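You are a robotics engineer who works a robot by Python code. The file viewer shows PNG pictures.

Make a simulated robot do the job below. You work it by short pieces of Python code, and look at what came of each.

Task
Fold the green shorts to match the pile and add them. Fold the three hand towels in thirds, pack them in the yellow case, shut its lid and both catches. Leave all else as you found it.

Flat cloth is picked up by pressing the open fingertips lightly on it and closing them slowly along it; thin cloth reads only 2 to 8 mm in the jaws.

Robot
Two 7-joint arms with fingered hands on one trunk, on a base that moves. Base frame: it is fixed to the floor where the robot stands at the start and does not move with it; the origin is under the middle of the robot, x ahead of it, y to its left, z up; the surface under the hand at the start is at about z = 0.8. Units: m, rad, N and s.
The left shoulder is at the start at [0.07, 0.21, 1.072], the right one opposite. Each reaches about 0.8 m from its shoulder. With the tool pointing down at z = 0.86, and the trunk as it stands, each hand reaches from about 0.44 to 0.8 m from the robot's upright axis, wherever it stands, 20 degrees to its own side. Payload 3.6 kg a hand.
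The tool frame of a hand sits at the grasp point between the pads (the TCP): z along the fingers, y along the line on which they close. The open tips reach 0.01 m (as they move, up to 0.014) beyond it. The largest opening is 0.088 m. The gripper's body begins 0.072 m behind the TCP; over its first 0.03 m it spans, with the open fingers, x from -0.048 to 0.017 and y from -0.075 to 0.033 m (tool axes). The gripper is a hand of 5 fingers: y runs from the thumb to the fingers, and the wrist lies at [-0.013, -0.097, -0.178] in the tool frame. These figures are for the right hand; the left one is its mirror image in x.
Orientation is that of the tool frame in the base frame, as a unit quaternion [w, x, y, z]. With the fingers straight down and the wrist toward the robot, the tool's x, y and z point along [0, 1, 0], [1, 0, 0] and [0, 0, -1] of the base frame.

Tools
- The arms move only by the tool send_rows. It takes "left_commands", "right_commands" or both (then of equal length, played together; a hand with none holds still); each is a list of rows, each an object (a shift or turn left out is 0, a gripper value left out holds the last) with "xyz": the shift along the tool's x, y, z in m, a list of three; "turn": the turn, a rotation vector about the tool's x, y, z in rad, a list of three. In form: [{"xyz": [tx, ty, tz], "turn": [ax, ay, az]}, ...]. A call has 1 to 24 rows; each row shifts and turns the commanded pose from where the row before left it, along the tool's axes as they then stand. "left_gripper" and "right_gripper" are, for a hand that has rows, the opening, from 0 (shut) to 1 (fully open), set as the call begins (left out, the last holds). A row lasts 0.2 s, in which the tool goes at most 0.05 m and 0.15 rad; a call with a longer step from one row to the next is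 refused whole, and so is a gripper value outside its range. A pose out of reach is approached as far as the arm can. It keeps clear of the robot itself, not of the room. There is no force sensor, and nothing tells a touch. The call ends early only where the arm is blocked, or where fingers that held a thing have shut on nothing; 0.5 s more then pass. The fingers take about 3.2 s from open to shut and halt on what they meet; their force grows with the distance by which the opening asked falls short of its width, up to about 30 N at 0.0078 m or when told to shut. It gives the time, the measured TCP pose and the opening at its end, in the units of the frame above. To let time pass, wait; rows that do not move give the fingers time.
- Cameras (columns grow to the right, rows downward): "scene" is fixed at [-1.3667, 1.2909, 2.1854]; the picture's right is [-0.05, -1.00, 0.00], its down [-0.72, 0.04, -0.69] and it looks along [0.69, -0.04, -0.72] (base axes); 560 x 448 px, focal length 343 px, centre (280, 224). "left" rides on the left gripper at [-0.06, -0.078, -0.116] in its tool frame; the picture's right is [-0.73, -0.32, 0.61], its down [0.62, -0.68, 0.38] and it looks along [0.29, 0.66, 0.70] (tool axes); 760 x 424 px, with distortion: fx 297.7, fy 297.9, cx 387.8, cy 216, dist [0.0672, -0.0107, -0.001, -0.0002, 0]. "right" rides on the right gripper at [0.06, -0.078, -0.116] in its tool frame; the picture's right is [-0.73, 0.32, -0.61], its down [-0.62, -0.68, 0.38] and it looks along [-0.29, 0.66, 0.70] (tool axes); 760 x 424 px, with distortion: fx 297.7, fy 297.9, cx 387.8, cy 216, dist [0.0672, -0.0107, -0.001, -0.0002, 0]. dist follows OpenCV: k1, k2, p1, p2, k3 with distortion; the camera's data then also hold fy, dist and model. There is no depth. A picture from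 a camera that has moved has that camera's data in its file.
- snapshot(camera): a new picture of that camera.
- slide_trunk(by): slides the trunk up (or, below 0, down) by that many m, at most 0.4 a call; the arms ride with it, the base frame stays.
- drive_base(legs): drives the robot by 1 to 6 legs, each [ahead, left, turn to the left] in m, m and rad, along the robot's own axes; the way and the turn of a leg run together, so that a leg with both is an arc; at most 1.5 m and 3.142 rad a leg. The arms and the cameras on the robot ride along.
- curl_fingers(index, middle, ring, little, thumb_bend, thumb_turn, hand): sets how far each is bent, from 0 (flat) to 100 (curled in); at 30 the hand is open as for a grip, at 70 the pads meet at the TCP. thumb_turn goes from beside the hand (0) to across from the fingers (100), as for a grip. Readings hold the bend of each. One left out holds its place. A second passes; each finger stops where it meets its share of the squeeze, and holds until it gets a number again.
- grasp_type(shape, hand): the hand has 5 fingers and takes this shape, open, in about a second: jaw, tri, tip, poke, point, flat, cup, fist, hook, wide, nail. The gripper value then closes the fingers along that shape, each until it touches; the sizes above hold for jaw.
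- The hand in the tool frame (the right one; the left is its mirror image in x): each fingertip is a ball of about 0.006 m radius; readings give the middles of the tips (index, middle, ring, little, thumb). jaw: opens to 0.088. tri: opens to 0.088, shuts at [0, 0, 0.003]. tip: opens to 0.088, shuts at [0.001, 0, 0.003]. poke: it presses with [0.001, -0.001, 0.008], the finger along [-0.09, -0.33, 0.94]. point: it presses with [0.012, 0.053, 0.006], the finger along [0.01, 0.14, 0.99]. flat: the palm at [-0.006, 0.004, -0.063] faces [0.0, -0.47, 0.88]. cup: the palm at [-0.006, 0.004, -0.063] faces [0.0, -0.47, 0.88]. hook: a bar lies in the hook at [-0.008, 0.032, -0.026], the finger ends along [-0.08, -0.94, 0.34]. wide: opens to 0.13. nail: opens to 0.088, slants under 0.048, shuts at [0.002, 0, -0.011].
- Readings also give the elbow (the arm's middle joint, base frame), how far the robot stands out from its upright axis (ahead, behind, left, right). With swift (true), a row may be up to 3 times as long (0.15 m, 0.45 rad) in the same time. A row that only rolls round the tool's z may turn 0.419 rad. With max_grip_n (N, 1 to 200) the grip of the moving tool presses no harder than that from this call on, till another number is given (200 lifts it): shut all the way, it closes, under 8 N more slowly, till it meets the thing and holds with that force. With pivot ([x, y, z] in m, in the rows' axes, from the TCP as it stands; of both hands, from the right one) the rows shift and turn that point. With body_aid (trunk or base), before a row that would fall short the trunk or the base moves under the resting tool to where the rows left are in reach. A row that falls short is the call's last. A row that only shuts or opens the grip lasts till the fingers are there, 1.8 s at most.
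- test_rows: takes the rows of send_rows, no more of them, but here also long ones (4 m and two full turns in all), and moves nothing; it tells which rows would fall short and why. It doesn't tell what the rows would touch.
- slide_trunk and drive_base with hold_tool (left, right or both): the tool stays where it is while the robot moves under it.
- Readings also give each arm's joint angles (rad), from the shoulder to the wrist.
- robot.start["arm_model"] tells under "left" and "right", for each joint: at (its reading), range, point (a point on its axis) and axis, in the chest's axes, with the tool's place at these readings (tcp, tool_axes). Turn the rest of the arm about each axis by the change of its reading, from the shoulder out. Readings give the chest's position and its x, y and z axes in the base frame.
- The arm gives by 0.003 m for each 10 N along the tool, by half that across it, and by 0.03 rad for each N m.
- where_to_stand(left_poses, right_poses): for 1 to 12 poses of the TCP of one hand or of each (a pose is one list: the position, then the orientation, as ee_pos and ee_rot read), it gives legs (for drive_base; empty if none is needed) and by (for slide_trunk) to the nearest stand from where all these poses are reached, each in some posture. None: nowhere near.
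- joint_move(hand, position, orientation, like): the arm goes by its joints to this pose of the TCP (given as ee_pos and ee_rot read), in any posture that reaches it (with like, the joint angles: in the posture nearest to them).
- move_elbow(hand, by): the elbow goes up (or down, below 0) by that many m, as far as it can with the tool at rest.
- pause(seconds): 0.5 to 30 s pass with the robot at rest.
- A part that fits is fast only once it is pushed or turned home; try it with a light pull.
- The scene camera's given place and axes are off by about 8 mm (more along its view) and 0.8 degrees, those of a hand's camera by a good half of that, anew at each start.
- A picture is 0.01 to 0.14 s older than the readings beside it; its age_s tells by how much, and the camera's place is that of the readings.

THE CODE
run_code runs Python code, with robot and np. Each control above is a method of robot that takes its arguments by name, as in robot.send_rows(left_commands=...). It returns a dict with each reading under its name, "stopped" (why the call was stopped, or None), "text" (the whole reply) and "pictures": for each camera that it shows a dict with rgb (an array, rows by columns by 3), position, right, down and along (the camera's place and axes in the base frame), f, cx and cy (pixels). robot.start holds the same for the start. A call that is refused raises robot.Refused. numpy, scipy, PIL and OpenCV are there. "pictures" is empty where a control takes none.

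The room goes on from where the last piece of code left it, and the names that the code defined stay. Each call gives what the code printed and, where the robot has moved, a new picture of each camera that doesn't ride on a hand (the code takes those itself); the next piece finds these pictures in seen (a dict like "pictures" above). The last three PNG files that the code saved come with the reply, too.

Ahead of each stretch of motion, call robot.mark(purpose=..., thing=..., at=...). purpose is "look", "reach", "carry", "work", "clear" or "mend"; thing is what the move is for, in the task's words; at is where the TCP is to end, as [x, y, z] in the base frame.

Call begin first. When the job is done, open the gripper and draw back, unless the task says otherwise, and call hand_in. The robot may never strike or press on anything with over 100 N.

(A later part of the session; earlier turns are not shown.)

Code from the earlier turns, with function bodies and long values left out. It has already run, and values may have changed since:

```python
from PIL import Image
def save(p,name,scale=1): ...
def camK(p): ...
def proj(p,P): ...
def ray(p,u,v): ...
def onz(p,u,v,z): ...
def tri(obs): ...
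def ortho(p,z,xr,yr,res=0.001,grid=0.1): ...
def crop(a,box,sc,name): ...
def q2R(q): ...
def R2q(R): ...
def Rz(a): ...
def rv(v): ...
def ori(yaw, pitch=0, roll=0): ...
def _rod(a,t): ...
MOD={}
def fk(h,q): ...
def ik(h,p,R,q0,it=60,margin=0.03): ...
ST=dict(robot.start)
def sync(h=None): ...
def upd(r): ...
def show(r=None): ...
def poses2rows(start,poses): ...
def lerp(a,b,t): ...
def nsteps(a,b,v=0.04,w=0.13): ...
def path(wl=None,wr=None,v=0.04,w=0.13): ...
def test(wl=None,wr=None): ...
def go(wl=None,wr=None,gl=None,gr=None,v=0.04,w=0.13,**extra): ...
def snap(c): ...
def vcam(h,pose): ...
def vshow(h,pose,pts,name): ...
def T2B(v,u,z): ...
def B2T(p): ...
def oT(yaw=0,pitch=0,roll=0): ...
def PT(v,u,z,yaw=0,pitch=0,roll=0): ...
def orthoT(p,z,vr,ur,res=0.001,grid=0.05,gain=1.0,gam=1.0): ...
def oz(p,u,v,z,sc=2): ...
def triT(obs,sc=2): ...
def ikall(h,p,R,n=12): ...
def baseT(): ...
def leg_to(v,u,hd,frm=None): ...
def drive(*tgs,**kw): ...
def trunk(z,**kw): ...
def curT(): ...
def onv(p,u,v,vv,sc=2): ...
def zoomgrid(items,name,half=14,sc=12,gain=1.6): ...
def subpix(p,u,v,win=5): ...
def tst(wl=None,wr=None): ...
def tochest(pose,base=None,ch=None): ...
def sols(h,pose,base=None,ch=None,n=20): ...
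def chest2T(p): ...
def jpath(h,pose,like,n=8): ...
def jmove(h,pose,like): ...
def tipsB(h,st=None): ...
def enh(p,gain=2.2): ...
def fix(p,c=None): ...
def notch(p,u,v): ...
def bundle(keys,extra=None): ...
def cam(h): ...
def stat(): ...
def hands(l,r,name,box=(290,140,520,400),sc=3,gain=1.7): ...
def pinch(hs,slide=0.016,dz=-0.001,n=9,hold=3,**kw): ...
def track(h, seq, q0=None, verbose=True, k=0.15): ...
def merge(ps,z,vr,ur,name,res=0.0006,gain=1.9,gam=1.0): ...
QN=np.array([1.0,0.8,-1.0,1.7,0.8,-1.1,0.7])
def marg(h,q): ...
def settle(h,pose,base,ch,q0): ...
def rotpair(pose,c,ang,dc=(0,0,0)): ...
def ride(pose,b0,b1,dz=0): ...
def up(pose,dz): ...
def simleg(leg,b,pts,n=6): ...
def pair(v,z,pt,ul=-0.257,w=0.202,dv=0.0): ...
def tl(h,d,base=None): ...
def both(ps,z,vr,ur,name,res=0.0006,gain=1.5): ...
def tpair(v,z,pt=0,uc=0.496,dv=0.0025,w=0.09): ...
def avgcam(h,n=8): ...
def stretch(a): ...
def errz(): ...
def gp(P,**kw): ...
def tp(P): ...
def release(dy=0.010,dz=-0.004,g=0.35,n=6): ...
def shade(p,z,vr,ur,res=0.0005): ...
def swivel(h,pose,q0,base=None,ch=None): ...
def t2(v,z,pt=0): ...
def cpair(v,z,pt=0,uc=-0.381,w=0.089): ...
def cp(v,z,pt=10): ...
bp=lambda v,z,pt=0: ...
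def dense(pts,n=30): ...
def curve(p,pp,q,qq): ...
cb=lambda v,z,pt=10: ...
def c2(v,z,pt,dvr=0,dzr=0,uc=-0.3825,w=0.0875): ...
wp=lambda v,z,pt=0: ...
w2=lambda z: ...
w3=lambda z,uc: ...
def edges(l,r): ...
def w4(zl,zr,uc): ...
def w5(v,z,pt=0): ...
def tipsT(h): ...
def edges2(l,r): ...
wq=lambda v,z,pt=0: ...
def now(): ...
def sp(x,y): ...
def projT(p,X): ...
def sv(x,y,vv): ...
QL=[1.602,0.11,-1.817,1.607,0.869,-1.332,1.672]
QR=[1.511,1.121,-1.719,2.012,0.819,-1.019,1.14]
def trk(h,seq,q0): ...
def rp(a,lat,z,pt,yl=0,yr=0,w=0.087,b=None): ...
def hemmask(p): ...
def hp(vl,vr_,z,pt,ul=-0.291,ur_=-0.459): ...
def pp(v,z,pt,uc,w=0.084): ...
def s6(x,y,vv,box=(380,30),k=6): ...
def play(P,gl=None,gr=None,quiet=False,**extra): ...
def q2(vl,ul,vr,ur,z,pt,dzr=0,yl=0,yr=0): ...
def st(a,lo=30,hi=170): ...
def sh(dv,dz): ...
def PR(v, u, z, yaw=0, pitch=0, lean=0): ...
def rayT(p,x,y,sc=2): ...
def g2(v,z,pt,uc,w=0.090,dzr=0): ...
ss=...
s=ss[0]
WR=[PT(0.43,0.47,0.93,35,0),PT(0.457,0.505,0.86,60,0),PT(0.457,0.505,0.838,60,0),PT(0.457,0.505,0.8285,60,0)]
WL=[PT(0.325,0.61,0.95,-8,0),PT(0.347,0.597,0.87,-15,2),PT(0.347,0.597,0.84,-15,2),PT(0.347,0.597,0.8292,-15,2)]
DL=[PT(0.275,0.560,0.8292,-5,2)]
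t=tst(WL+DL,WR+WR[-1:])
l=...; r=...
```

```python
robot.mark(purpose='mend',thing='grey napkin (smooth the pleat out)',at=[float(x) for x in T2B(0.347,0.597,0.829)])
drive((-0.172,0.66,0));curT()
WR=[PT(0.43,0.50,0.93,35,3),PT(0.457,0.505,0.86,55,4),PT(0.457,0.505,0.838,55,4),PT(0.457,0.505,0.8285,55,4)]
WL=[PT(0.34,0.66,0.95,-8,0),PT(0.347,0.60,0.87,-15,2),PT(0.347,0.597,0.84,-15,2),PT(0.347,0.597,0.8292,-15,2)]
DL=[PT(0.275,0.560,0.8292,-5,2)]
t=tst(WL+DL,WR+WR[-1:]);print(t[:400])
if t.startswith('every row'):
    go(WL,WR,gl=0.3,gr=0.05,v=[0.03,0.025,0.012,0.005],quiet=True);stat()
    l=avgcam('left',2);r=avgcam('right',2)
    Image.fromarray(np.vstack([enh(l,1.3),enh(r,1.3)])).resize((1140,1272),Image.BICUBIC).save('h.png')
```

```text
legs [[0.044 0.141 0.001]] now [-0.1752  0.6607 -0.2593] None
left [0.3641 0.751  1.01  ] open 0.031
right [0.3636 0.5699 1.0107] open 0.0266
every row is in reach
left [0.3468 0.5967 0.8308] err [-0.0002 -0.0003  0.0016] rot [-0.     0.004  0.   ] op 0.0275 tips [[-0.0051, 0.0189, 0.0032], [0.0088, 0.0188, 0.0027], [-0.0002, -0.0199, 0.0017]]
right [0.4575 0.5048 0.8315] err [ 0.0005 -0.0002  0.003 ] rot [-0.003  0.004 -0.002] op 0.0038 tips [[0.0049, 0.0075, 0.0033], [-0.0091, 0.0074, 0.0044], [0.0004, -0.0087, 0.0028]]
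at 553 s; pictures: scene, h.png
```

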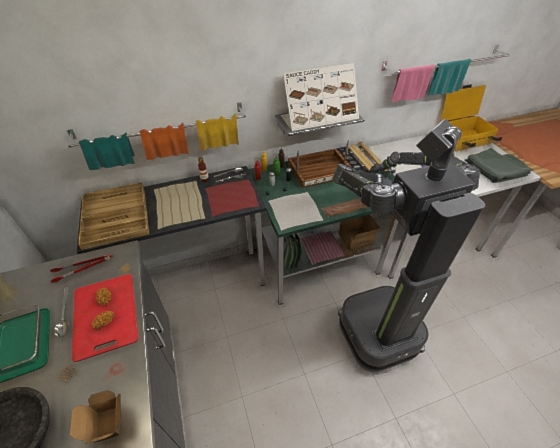

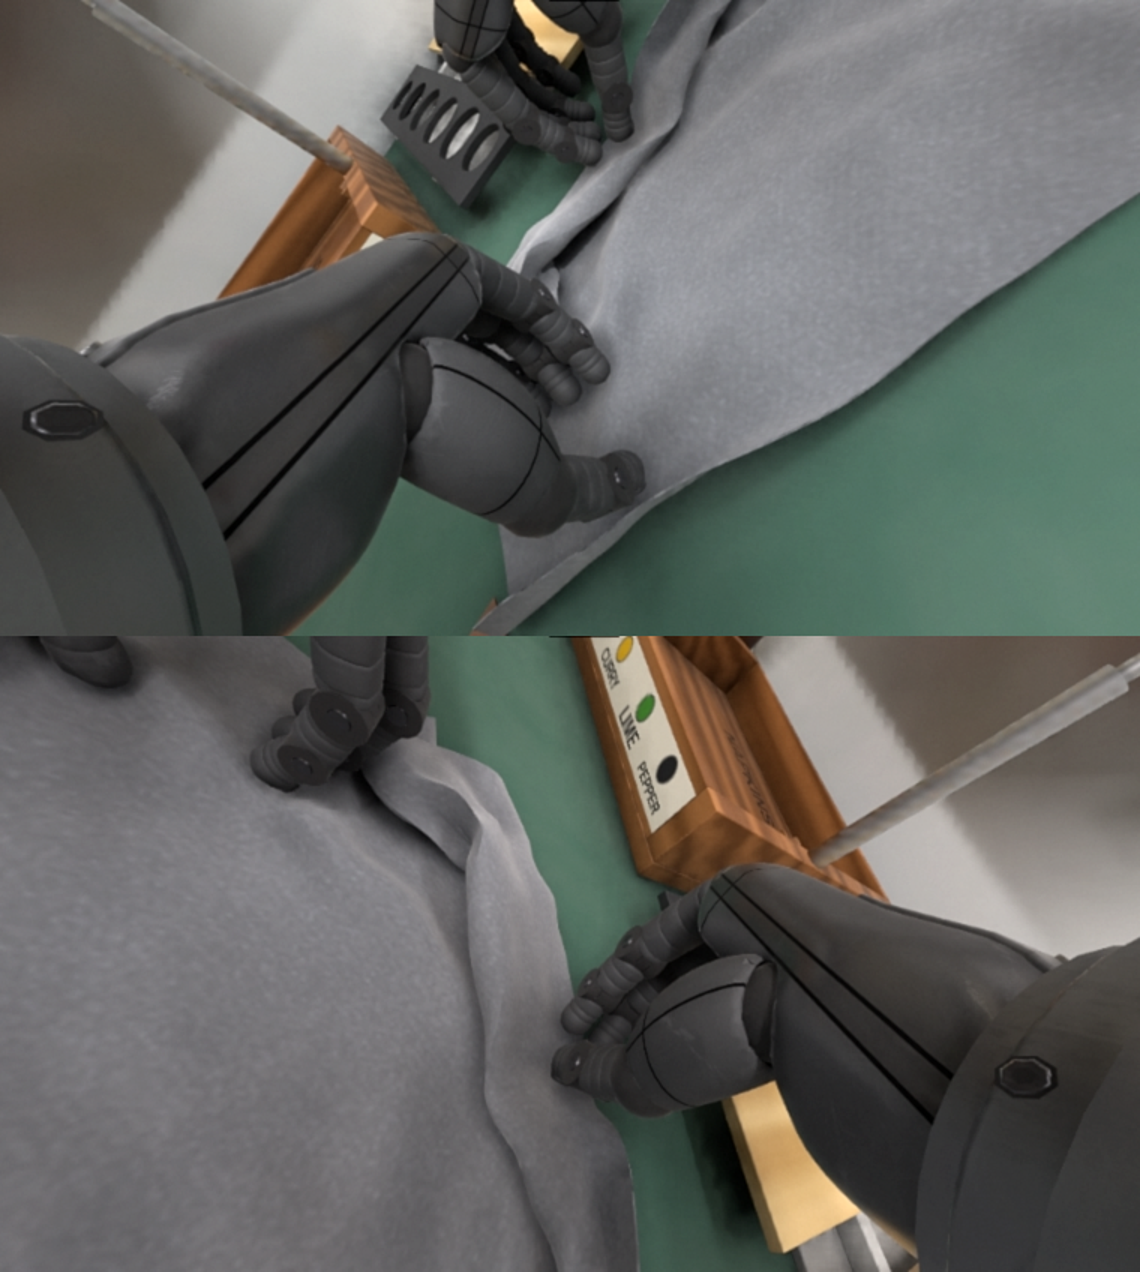

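```python
go(DL,None,v=0.009,quiet=True);stat()
l=avgcam('left',2);r=avgcam('right',2)
Image.fromarray(np.vstack([enh(l,1.3),enh(r,1.3)])).resize((1140,1272),Image.BICUBIC).save('h.png')
both([l,r],0.823,(0.18,0.54),(0.33,0.75),'o.png',res=0.0006,gain=1.3)
```

```text
left [0.2753 0.5602 0.8301] err [0.0003 0.0002 0.0009] rot [ 0.001 -0.     0.003] op 0.0227 tips [[-0.005, 0.0148, 0.0031], [0.0088, 0.0171, 0.003], [0.0018, -0.013, 0.0008]]
right [0.4573 0.5052 0.8314] err [0.0003 0.0002 0.0029] rot [-0.003  0.004 -0.002] op 0.0026 tips [[0.0049, 0.0075, 0.0033], [-0.0091, 0.0074, 0.0044], [0.0004, -0.0087, 0.0028]]
at 555 s; pictures: scene, h.png, o.png
```

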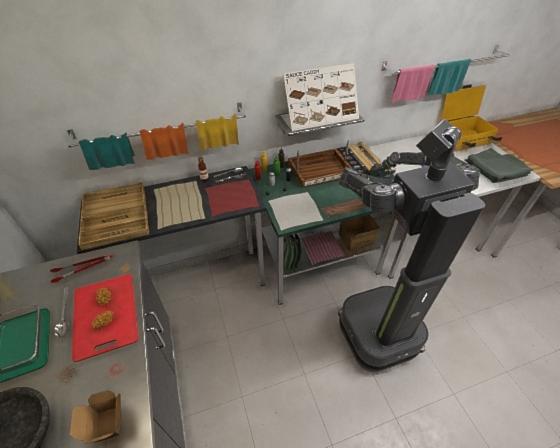

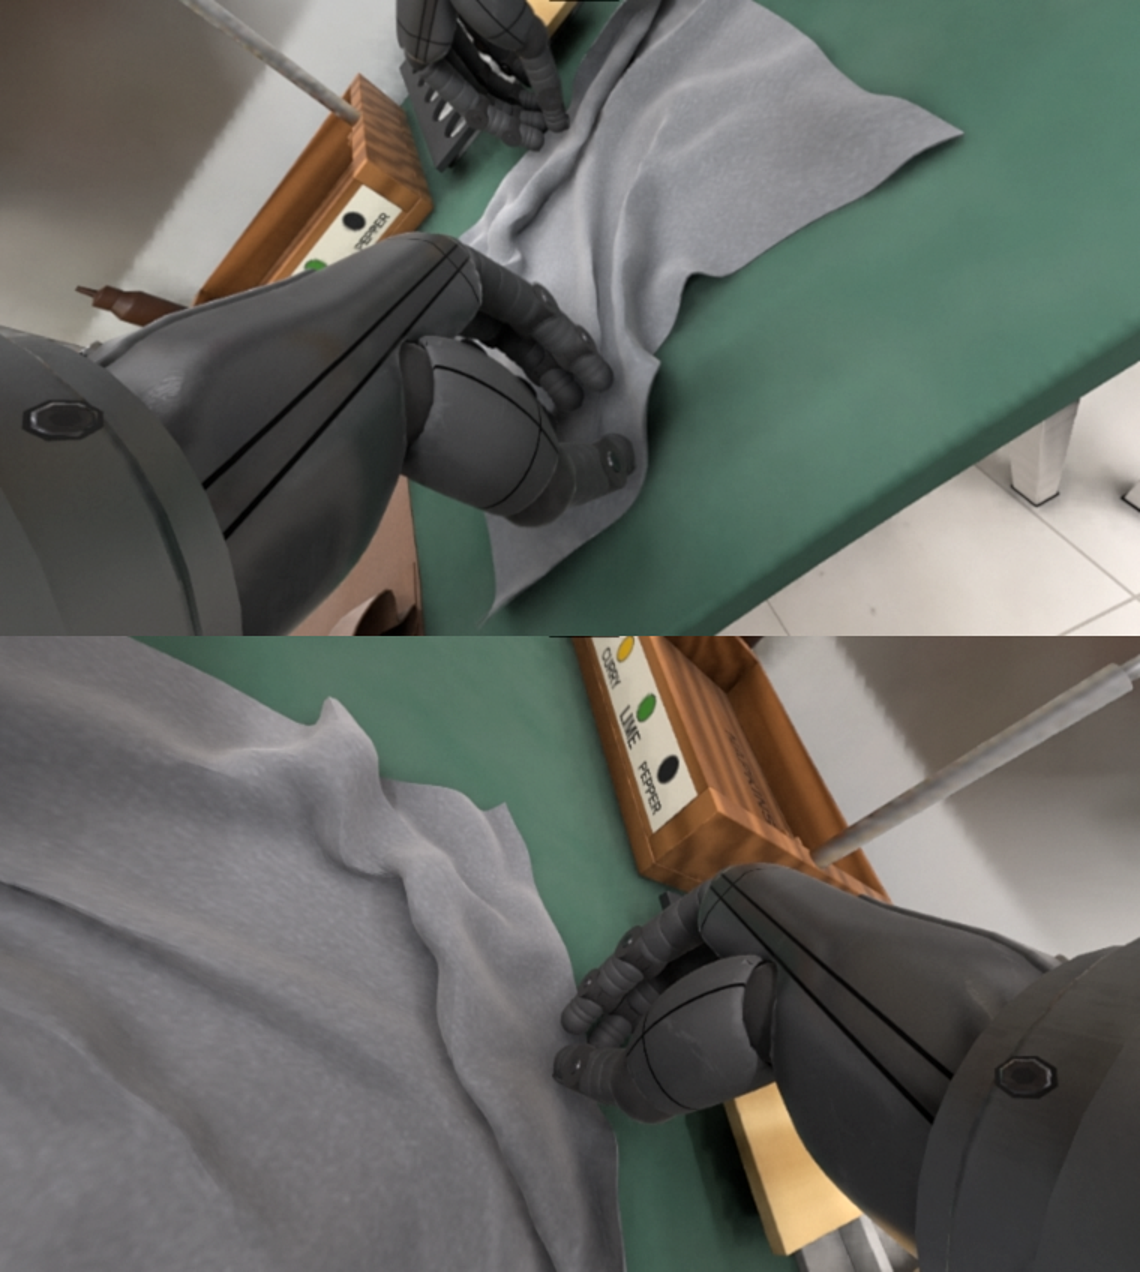

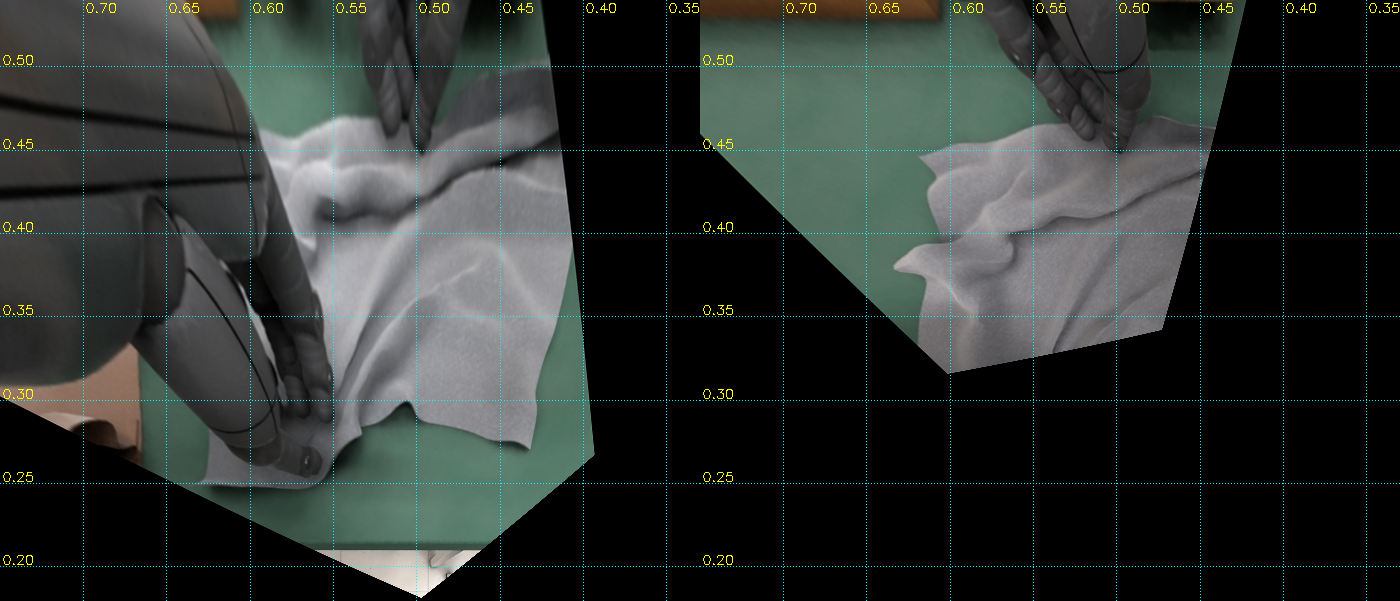

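```python
go([PT(0.258,0.566,0.8292,-5,2)],None,v=0.007,quiet=True)
WL=[PT(0.262,0.57,0.87,-5,2),PT(0.35,0.585,0.90,-30,3),PT(0.455,0.51,0.875,-55,4),PT(0.457,0.505,0.84,-55,4),PT(0.457,0.505,0.8285,-55,4)]
WR=[PT(0.455,0.495,0.875,55,4),PT(0.39,0.40,0.90,30,3),PT(0.305,0.42,0.885,10,2),PT(0.305,0.452,0.845,10,2),PT(0.305,0.452,0.8292,10,2)]
DR=[PT(0.262,0.402,0.8292,10,2)]
t=tst(WL+WL[-1:],WR+DR);print(t[:400])
if t.startswith('every row'):
    robot.mark(purpose='mend',thing='grey napkin (smooth the pleat out)',at=[float(x) for x in T2B(0.262,0.402,0.829)])
    go(WL[:3],WR[:3],gl=0.05,gr=0.3,v=[0.018,0.03,0.03],quiet=True)
    l=avgcam('left',2);r=avgcam('right',2)
    both([l,r],0.823,(0.18,0.54),(0.33,0.75),'o.png',res=0.0006,gain=1.3);curT()
    Image.fromarray(np.vstack([enh(l,1.3),enh(r,1.3)])).resize((1140,1272),Image.BICUBIC).save('h.png')
```

```text
left hand would fall short: row 4, 5, 6 (row 4: the arm is stretched; short by 0.028 m and 0.0 rad; the last pose is in reach with the trunk moved by -0.1 m; with body_aid the robot looks for a place from which the rows are in reach)
at 557 s; pictures: scene
```

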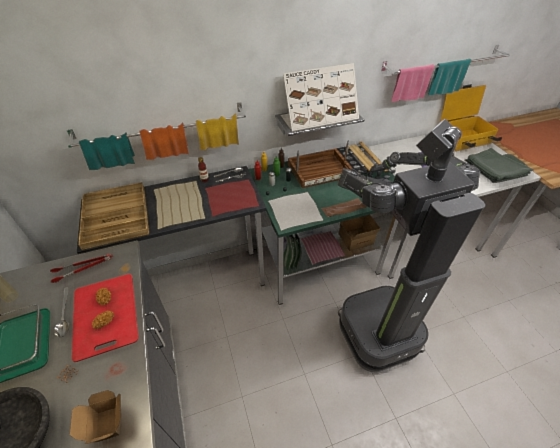

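```python
WL=[PT(0.262,0.57,0.87,-5,2),PT(0.35,0.585,0.90,-25,10),PT(0.458,0.51,0.875,-40,20),PT(0.462,0.50,0.843,-40,20),PT(0.462,0.50,0.8305,-40,20)]
t=tst(WL+WL[-1:],WR+DR);print(t[:400])
if t.startswith('every row'):
    robot.mark(purpose='mend',thing='grey napkin (smooth the pleat out)',at=[float(x) for x in T2B(0.262,0.402,0.829)])
    go(WL[:3],WR[:3],gl=0.05,gr=0.3,v=[0.018,0.03,0.03],quiet=True)
    l=avgcam('left',2);r=avgcam('right',2)
    both([l,r],0.823,(0.18,0.54),(0.33,0.75),'o.png',res=0.0006,gain=1.3);curT()
    Image.fromarray(np.vstack([enh(l,1.3),enh(r,1.3)])).resize((1140,1272),Image.BICUBIC).save('h.png')
```

```text
every row is in reach
STOP stopped in row 7 (left hand): the held thing left the tool; the commanded pose is now the measured one [('stopped in row 7 (left hand)', 'the held thing left the tool; the commanded pose is now the measured one')]
left [0.3361 0.5825 0.8944] open 0.0042
right [0.4016 0.4153 0.8954] open 0.0253
at 559 s; pictures: scene, o.png, h.png
```

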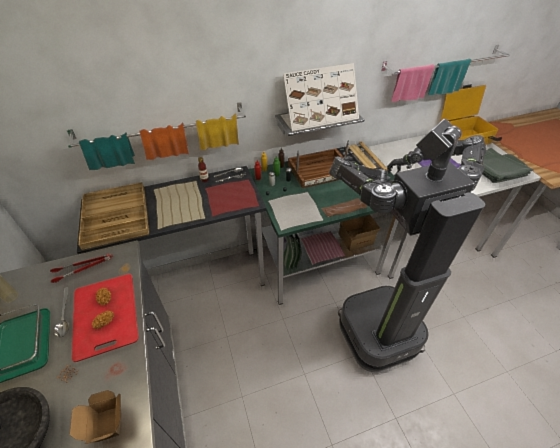

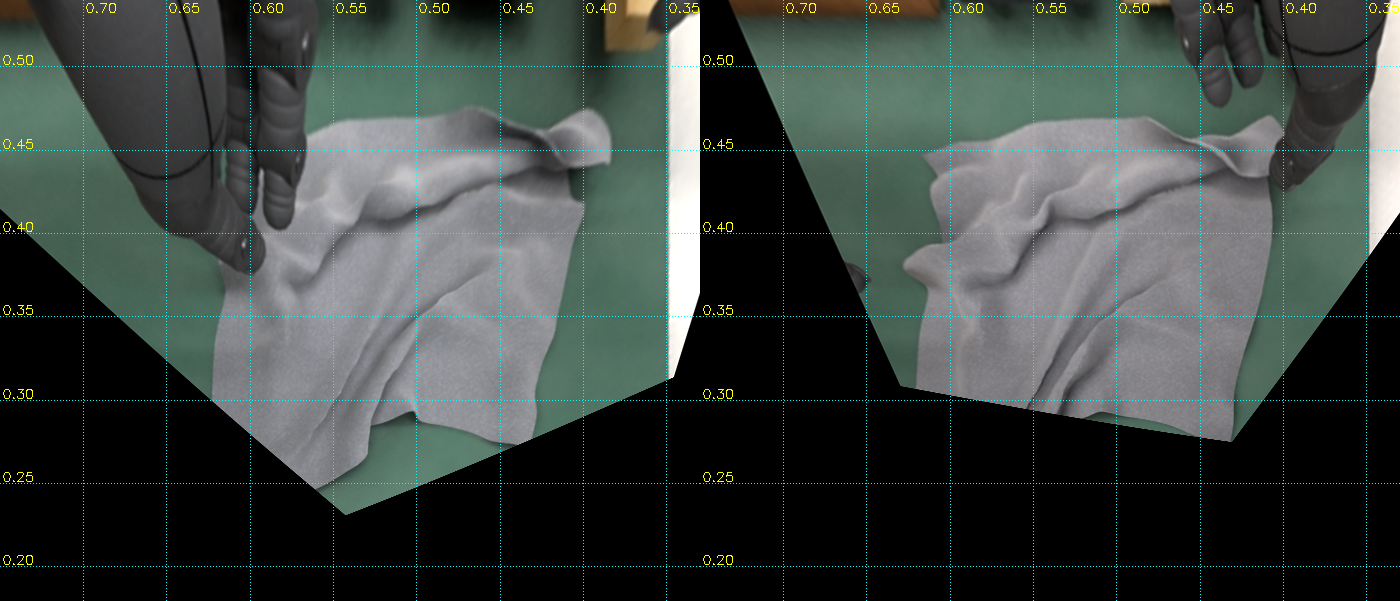

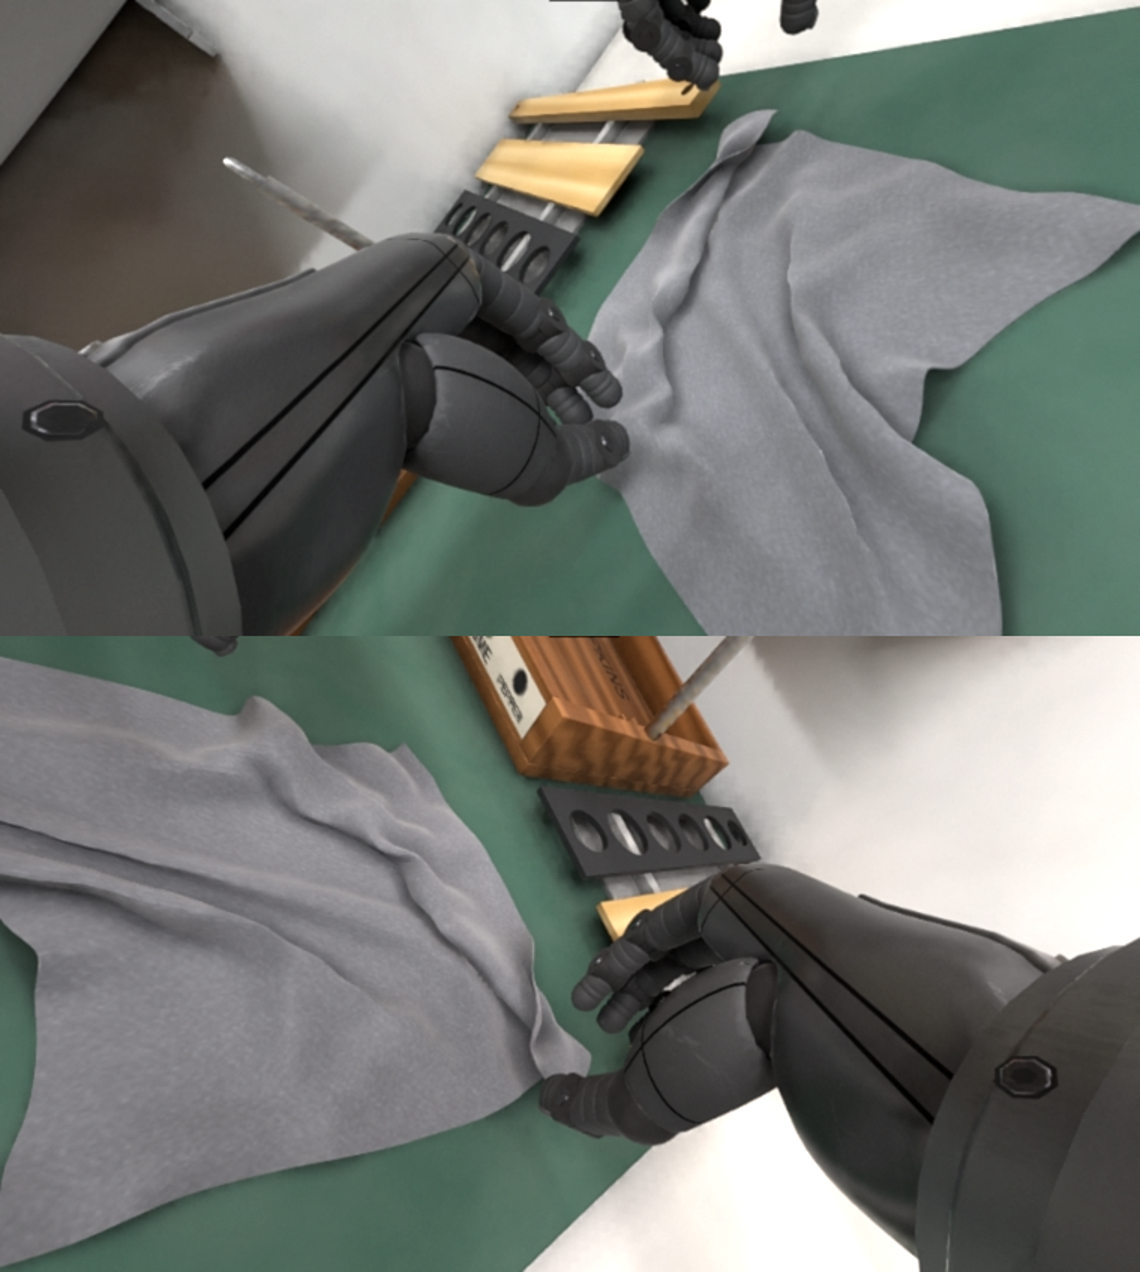

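```python
WL=[PT(0.458,0.51,0.875,-40,20),PT(0.463,0.50,0.843,-40,20),PT(0.463,0.50,0.8305,-40,20)]
WR=[PT(0.305,0.425,0.885,10,2),PT(0.305,0.455,0.845,10,2),PT(0.305,0.455,0.8292,10,2)]
DR=[PT(0.256,0.402,0.8292,10,2)]
t=tst(WL+WL[-1:],WR+DR);print(t[:400])
if t.startswith('every row'):
    rr=go(WL,WR,gl=0.06,gr=0.3,v=[0.03,0.014,0.005],quiet=True);stat()
    if not rr['stopped']:
        go(None,DR,v=0.009,quiet=True);stat()
    l=avgcam('left',2);r=avgcam('right',2)
    both([l,r],0.823,(0.18,0.54),(0.33,0.75),'o.png',res=0.0006,gain=1.3);curT()
    Image.fromarray(np.vstack([enh(l,1.3),enh(r,1.3)])).resize((1140,1272),Image.BICUBIC).save('h.png')
```

```text
every row is in reach
left [0.4635 0.5005 0.8327] err [0.0005 0.0005 0.0022] rot [-0.002  0.004 -0.002] op 0.0029 tips [[-0.0058, 0.0076, 0.0044], [0.0091, 0.0081, 0.003], [0.0001, -0.0069, 0.0015]]
right [0.3045 0.456  0.8315] err [-0.0005  0.001   0.0023] rot [-0.006 -0.     0.   ] op 0.0253 tips [[0.0045, 0.0193, 0.0037], [-0.0094, 0.0193, 0.003], [-0.0014, -0.0198, 0.0032]]
left [0.4644 0.5003 0.8332] err [0.0014 0.0003 0.0027] rot [-0.002  0.004 -0.002] op 0.0038 tips [[-0.0058, 0.0076, 0.0044], [0.0091, 0.0081, 0.003], [0.0, -0.0079, 0.0021]]
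right [0.2554 0.4025 0.8305] err [-0.0006  0.0005  0.0013] rot [-0.006 -0.     0.   ] op 0.0154 tips [[0.005, 0.0127, 0.0031], [-0.0097, 0.0137, 0.0037], [0.0024, -0.0123, 0.0023]]
left [0.4644 0.5003 0.8332] open 0.0038
right [0.2554 0.4025 0.8305] open 0.0154
at 564 s; pictures: scene, o.png, h.png
```

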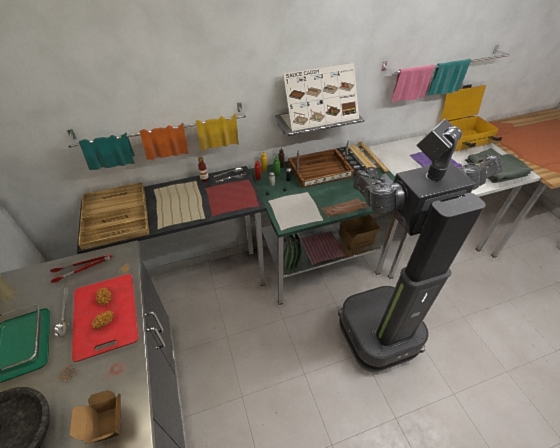

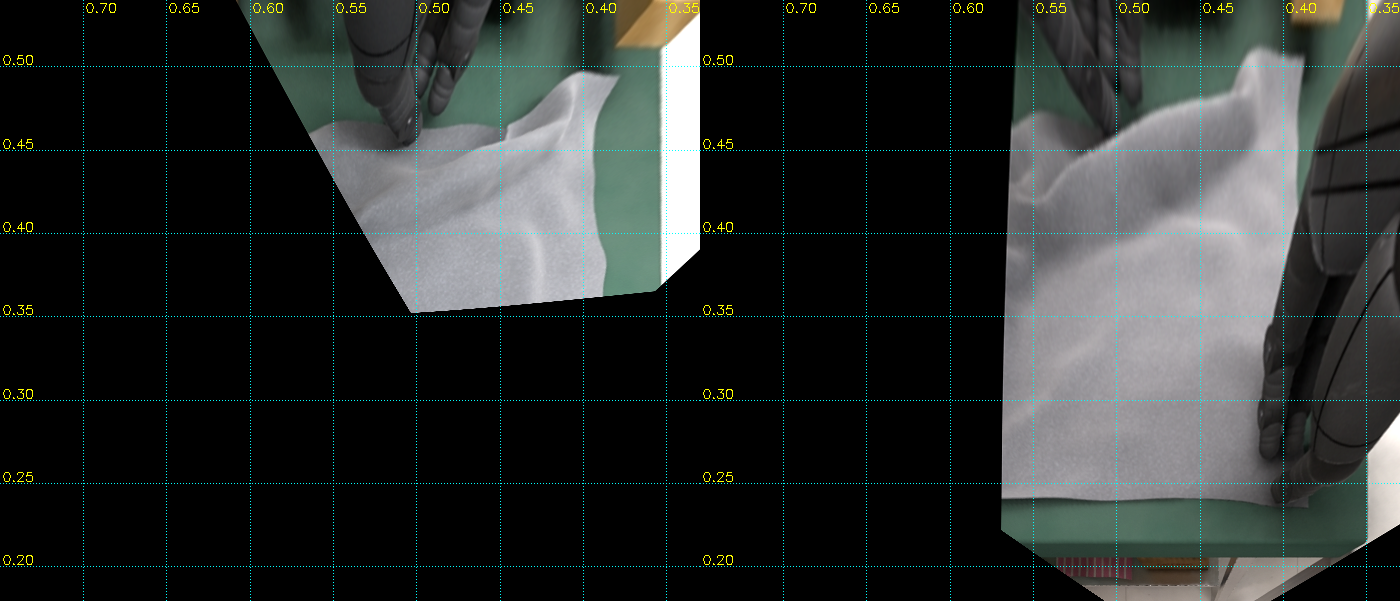

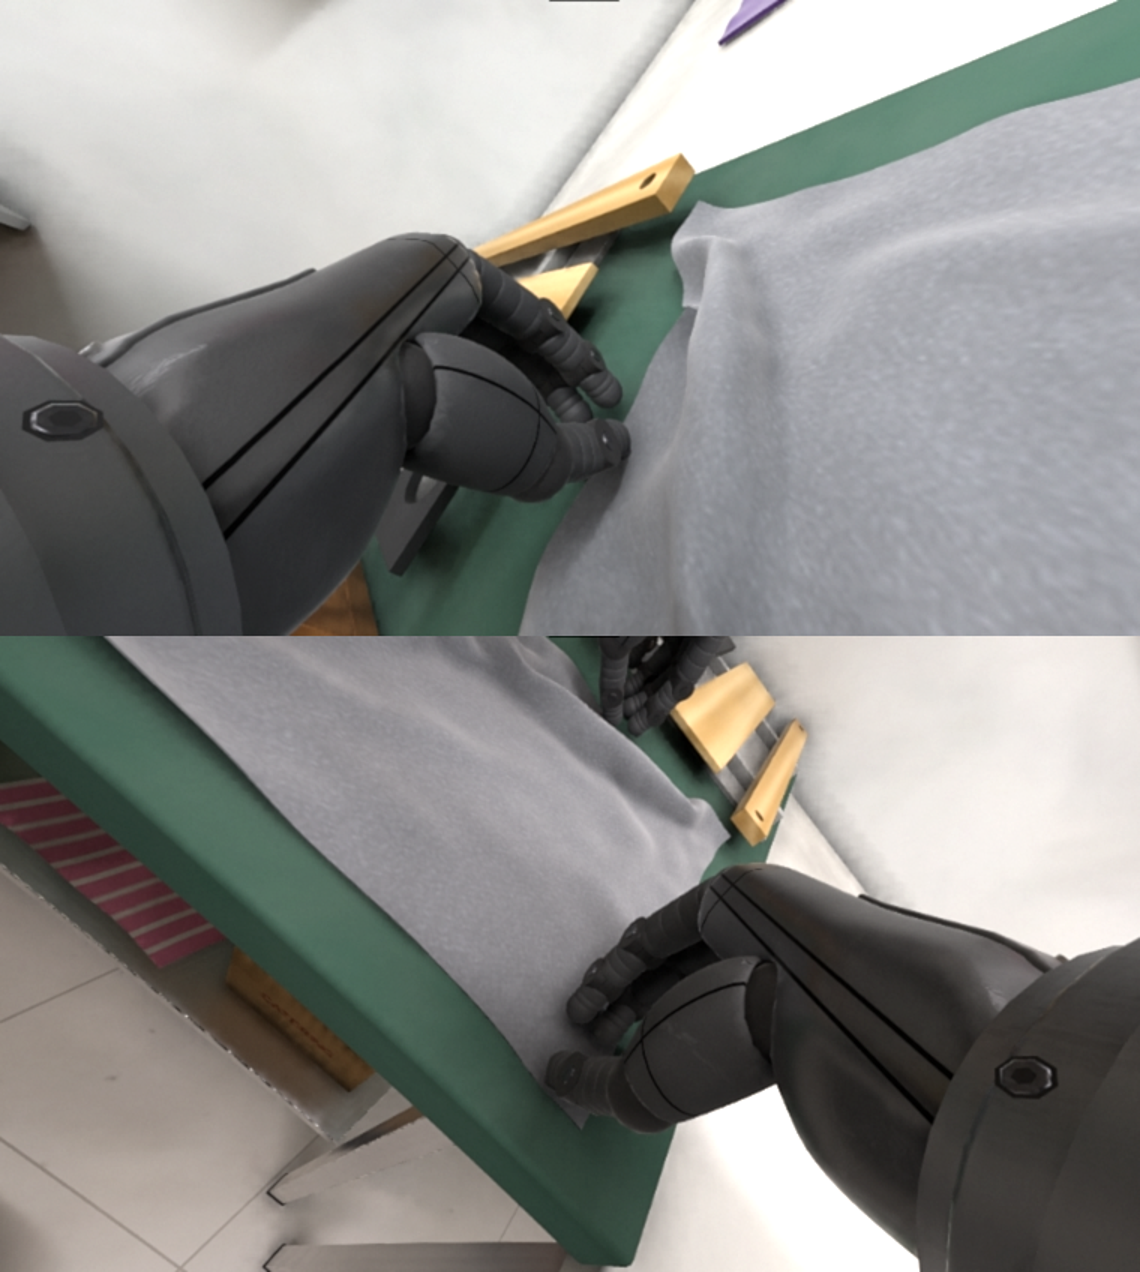

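```python
go([PT(0.479,0.505,0.8308,-40,20)],None,v=0.006,quiet=True)
robot.mark(purpose='mend',thing='brown napkin (to lay it flat in its place)',at=[float(x) for x in T2B(0.30,0.74,1.0)])
WL=[PT(0.470,0.51,0.88,-38,18),PT(0.38,0.68,0.98,-15,4),PT(0.31,0.84,1.0,0,-6)]
WR=[PT(0.262,0.402,0.88,8,2),PT(0.29,0.48,0.98,4,-2),PT(0.31,0.64,1.0,0,-6)]
t=tst(WL,WR);print(t[:400])
if t.startswith('every row'):
    go(WL[:2],WR[:2],gl=0.45,gr=0.45,v=[0.018,0.04],quiet=True)
    l=avgcam('left',2);r=avgcam('right',2)
    both([l,r],0.823,(0.18,0.54),(0.33,0.75),'o1.png',res=0.0006,gain=1.3)
    go(WL[2:],WR[2:],v=0.04,quiet=True);stat()
    l=avgcam('left',4);r=avgcam('right',4)
    both([l,r],0.83,(0.18,0.42),(0.58,0.98),'o.png',res=0.0005,gain=1.6)
    Image.fromarray(np.vstack([enh(l,1.4),enh(r,1.4)])).resize((1140,1272),Image.BICUBIC).save('h.png')
```

```text
left hand would fall short: row 1, 2, 3 (row 1: joint 3, 5 at its end (1 is at the shoulder); short by 0.026 m and 0.035 rad; another posture of the arm reaches the last pose; with body_aid the robot looks for a place from which the rows are in reach)
right hand would fall short: row 3 (row 3: the arm would meet the other arm; short by 0.023 m and 0.017 rad; the last pose is in reach with the trun
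at 567 s; pictures: scene
```

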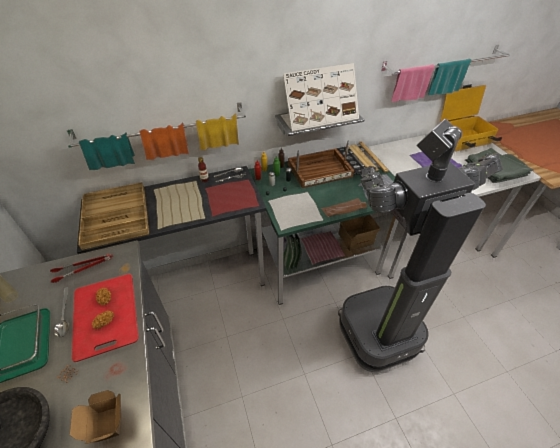

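```python
stat();print(ST['left_joint angles'],ST['right_joint angles'])
am=robot.start['arm_model']['left']
print([ (j['range']) for j in (am['joints'] if 'joints' in am else am.values()) if isinstance(j,dict) and 'range' in j])
print(np.round(QL,2),np.round(QR,2),QN)
print(np.round(B2T(ST['left_elbow']),3),np.round(B2T(ST['right_elbow']),3),ST['chest position'])
for W in([PT(0.479,0.505,0.87,-40,20)],[PT(0.478,0.51,0.87,-40,12)],[PT(0.475,0.52,0.87,-45,12)],[PT(0.47,0.52,0.87,-30,10)],[PT(0.48,0.53,0.89,-30,8)]):
    print(tst(W,None)[:200])
l=avgcam('left',2);r=avgcam('right',2)
Image.fromarray(np.vstack([enh(l,1.4),enh(r,1.4)])).resize((1140,1272),Image.BICUBIC).save('h.png')
ss=[snap('scene') for i in range(4)];a=np.mean([x['rgb'].astype(float) for x in ss],0).astype(np.uint8);crop(a,(280,110,460,250),6,'s.png')
```

```text
left [0.4763 0.5024 0.8364] err [-0.0027 -0.0026  0.0056] rot [ 0.004 -0.007  0.001] op 0.0006 tips [[-0.0058, 0.0076, 0.0044], [0.0091, 0.0081, 0.003], [-0.006, -0.0135, 0.0046]]
right [0.2535 0.4022 0.8305] err [-0.0025  0.0002  0.0013] rot [-0.007 -0.002 -0.001] op 0.0112 tips [[0.0041, 0.01, 0.0032], [-0.0097, 0.0107, 0.0024], [-0.0003, -0.0121, 0.0015]]
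[1.028, -0.339, -1.285, 0.204, 1.496, -0.202, -0.539] [1.105, 1.18, -1.883, 2.066, 0.18, -0.749, 1.431]
[]
[ 1.6   0.11 -1.82  1.61  0.87 -1.33  1.67] [ 1.51  1.12 -1.72  2.01  0.82 -1.02  1.14] [ 1.   0.8 -1.   1.7  0.8 -1.1  0.7]
[0.14  0.736 1.1  ] [0.017 0.172 1.166] [-0.3444, 0.5837, 1.2376]
every row is in reach
every row is in reach
every row is in reach
left hand would fall short: row 1 (row 1: the arm is stretched; short by 0.042 m and 0.244 rad; another posture of the arm reaches the last pose; with body_aid the robot looks for a place from which t
left hand would fall short: row 1 (row 1: the arm is stretched; short by 0.062 m and 0.262 rad; another posture of the arm reaches the last pose; with body_aid the robot looks for a place from which t
at 567 s; pictures: scene, h.png, s.png
```

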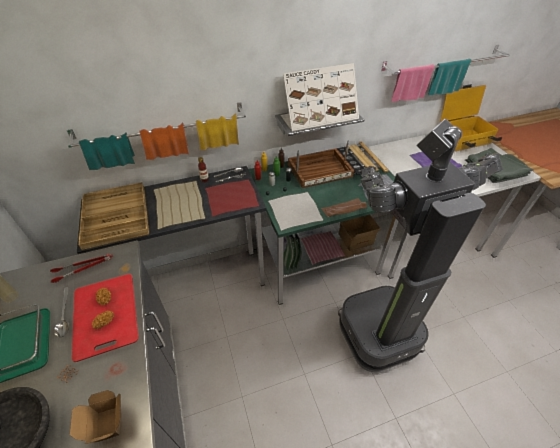

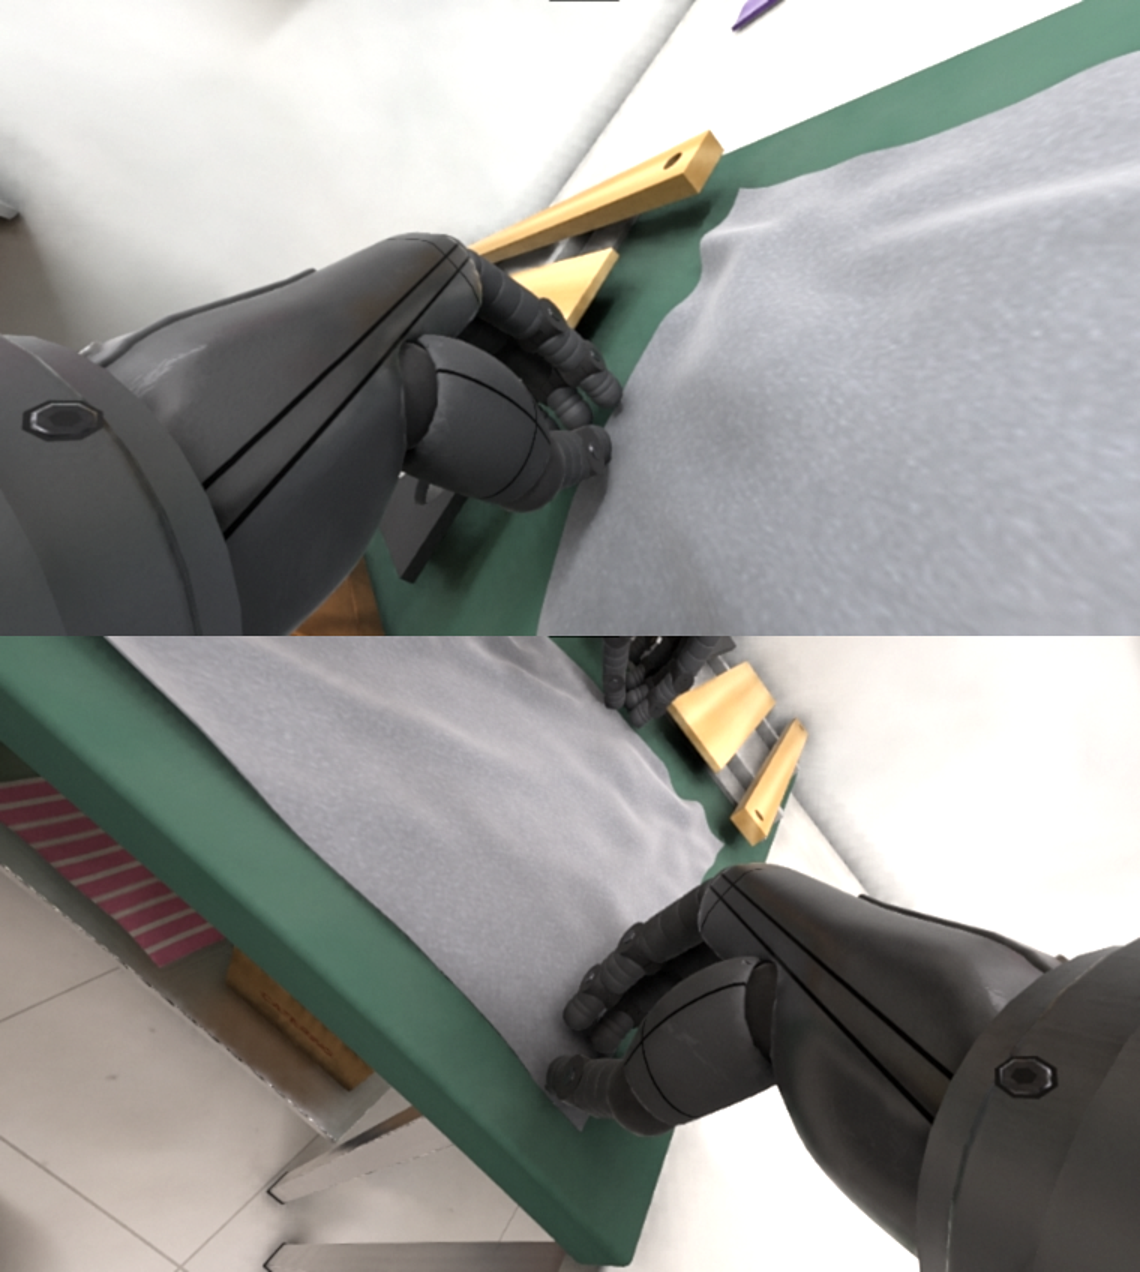

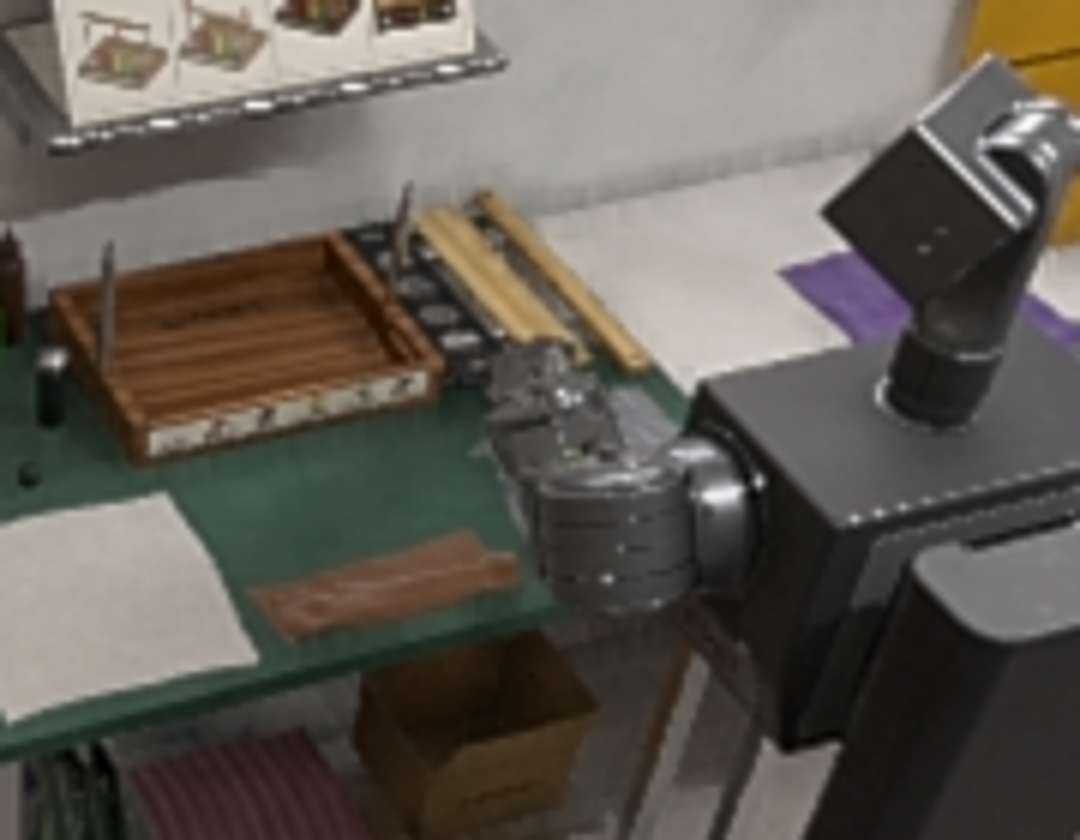

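```python
WL=[PT(0.478,0.506,0.875,-40,19)];WR=[PT(0.258,0.402,0.875,10,2)]
t=tst(WL,WR);print(t[:200])
if t.startswith('every row'):
    go(WL,WR,v=0.015,quiet=True);print(ST['left_joint angles'])
    WL=[PT(0.38,0.66,0.98,-15,4),PT(0.31,0.84,1.0,0,-6)]
    WR=[PT(0.29,0.46,0.98,4,-2),PT(0.31,0.64,1.0,0,-6)]
    t=tst(WL,WR);print(t[:400])
    if t.startswith('every row'):
        go(WL[:1],WR[:1],gl=0.45,gr=0.45,v=0.04,quiet=True)
        l=avgcam('left',2);r=avgcam('right',2)
        both([l,r],0.823,(0.18,0.54),(0.33,0.75),'o1.png',res=0.0006,gain=1.3)
        go(WL[1:],WR[1:],v=0.04,quiet=True);stat()
        l=avgcam('left',4);r=avgcam('right',4)
        both([l,r],0.83,(0.18,0.42),(0.58,0.98),'o.png',res=0.0005,gain=1.6)
        Image.fromarray(np.vstack([enh(l,1.4),enh(r,1.4)])).resize((1140,1272),Image.BICUBIC).save('h.png')
```

```text
every row is in reach
[1.438, -0.269, -2.562, 0.693, 2.829, 0.089, -0.461]
left hand would fall short: row 1, 2 (row 1: joint 3, 5 at its end (1 is at the shoulder); short by 0.211 m and 0.506 rad; another posture of the arm reaches the last pose; with body_aid the robot looks for a place from which the rows are in reach)
right hand would fall short: row 2 (row 2: the arm would meet the other arm; short by 0.03 m and 0.017 rad; the last pose is in reach with the trunk mo
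at 570 s; pictures: scene
```

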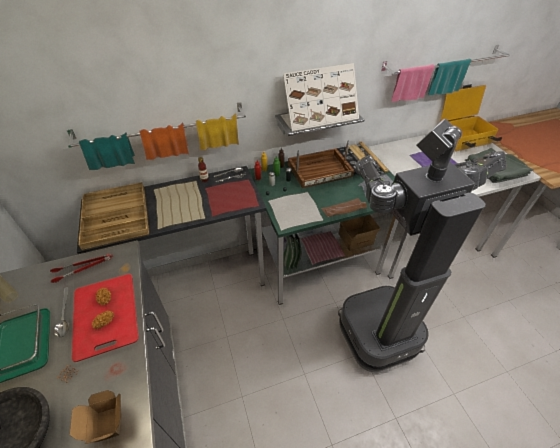

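```python
print(np.round(B2T(ST['left_elbow']),3))
rr=upd(robot.move_elbow(hand='left',by=-0.15));print(rr['stopped'],ST['left_joint angles'],np.round(B2T(ST['left_elbow']),3));stat()
t=tst(WL,WR);print(t[:400])
```

```text
[0.182 0.767 1.175]
None [1.438, -0.271, -2.562, 0.693, 2.829, 0.089, -0.461] [0.182 0.767 1.175]
left [0.4796 0.5061 0.8742] err [ 0.0016  0.0001 -0.0008] rot [-0.005 -0.009  0.004] op 0.0042 tips [[-0.0058, 0.0076, 0.0044], [0.0091, 0.0081, 0.003], [-0.0006, -0.0098, 0.0031]]
right [0.2584 0.403  0.8744] err [ 0.0004  0.001  -0.0006] rot [-0.006 -0.    -0.001] op 0.0272 tips [[0.0044, 0.0199, 0.0028], [-0.0087, 0.0197, 0.0031], [0.0003, -0.0201, 0.0015]]
left hand would fall short: row 1, 2 (row 1: joint 3, 5 at its end (1 is at the shoulder); short by 0.211 m and 0.506 rad; another posture of the arm reaches the last pose; with body_aid the robot looks for a place from which the rows are in reach)
right hand would fall short: row 2 (row 2: the arm would meet the other arm; short by 0.03 m and 0.017 rad; the last pose is in reach with the trunk mo
at 571 s; pictures: scene
```

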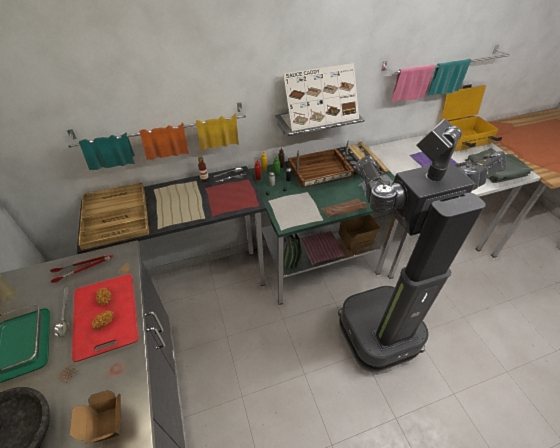

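```python
print(MOD['left']['rg'].round(2))
like=[1.3,0.6,-1.4,1.8,0.8,-1.0,1.0]
q=jpath('left',PT(0.33,0.85,1.02,0,-4),like,n=10)
```

```text
[[-1.15  2.97]
 [-0.4   2.57]
 [-2.57  2.57]
 [ 0.03  2.51]
 [-2.86  2.86]
 [-1.41  1.41]
 [-3.    3.  ]]
goal [ 1.32  1.01 -1.39  2.1   0.93 -1.34  1.13] 0.0
0.0 tcp [0.48 0.5  0.87] wrist [0.37 0.61 1.01] elb [0.18 0.76 1.17] z [ 0.25 -0.22 -0.94]
0.1 tcp [0.43 0.53 0.84] wrist [0.36 0.64 0.99] elb [0.19 0.8  1.17] z [ 0.01 -0.23 -0.97]
0.2 tcp [0.39 0.56 0.82] wrist [0.36 0.67 0.99] elb [0.2  0.84 1.17] z [-0.21 -0.24 -0.95]
0.3 tcp [0.35 0.58 0.82] wrist [0.35 0.69 0.99] elb [0.2  0.87 1.17] z [-0.37 -0.23 -0.9 ]
0.4 tcp [0.32 0.6  0.84] wrist [0.34 0.71 1.01] elb [0.19 0.91 1.17] z [-0.48 -0.2  -0.85]
0.5 tcp [0.3  0.63 0.86] wrist [0.33 0.73 1.03] elb [0.19 0.95 1.17] z [-0.53 -0.17 -0.83]
0.6 tcp [0.29 0.67 0.88] wrist [0.32 0.76 1.06] elb [0.17 0.98 1.17] z [-0.54 -0.14 -0.83]
0.7 tcp [0.29 0.7  0.91] wrist [0.31 0.78 1.09] elb [0.16 1.02 1.18] z [-0.49 -0.11 -0.86]
0.8 tcp [0.3  0.75 0.94] wrist [0.29 0.81 1.13] elb [0.14 1.05 1.18] z [-0.4  -0.08 -0.91]
0.9 tcp [0.32 0.8  0.97] wrist [0.27 0.84 1.17] elb [0.11 1.08 1.19] z [-0.26 -0.04 -0.97]
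1.0 tcp [0.33 0.85 1.02] wrist [0.25 0.86 1.2 ] elb [0.08 1.11 1.2 ] z [-0.07  0.   -1.  ]
at 571 s; pictures: none, as the robot has not moved
```

```python
for W in([PT(0.49,0.53,1.0,-38,30)],[PT(0.48,0.56,1.0,-35,30)],[PT(0.47,0.55,1.0,-40,25)],[PT(0.50,0.56,1.0,-33,33)],[PT(0.48,0.52,1.0,-42,30)]):
    print(tst(W,None)[:160])
```

```text
every row is in reach
left hand would fall short: row 1 (row 1: joint 3, 5 at its end (1 is at the shoulder); short by 0.091 m and 0.14 rad; another posture of the arm reaches the la
every row is in reach
left hand would fall short: row 1 (row 1: joint 3, 5 at its end (1 is at the shoulder); short by 0.069 m and 0.14 rad; another posture of the arm reaches the la
every row is in reach
at 571 s; pictures: scene
```

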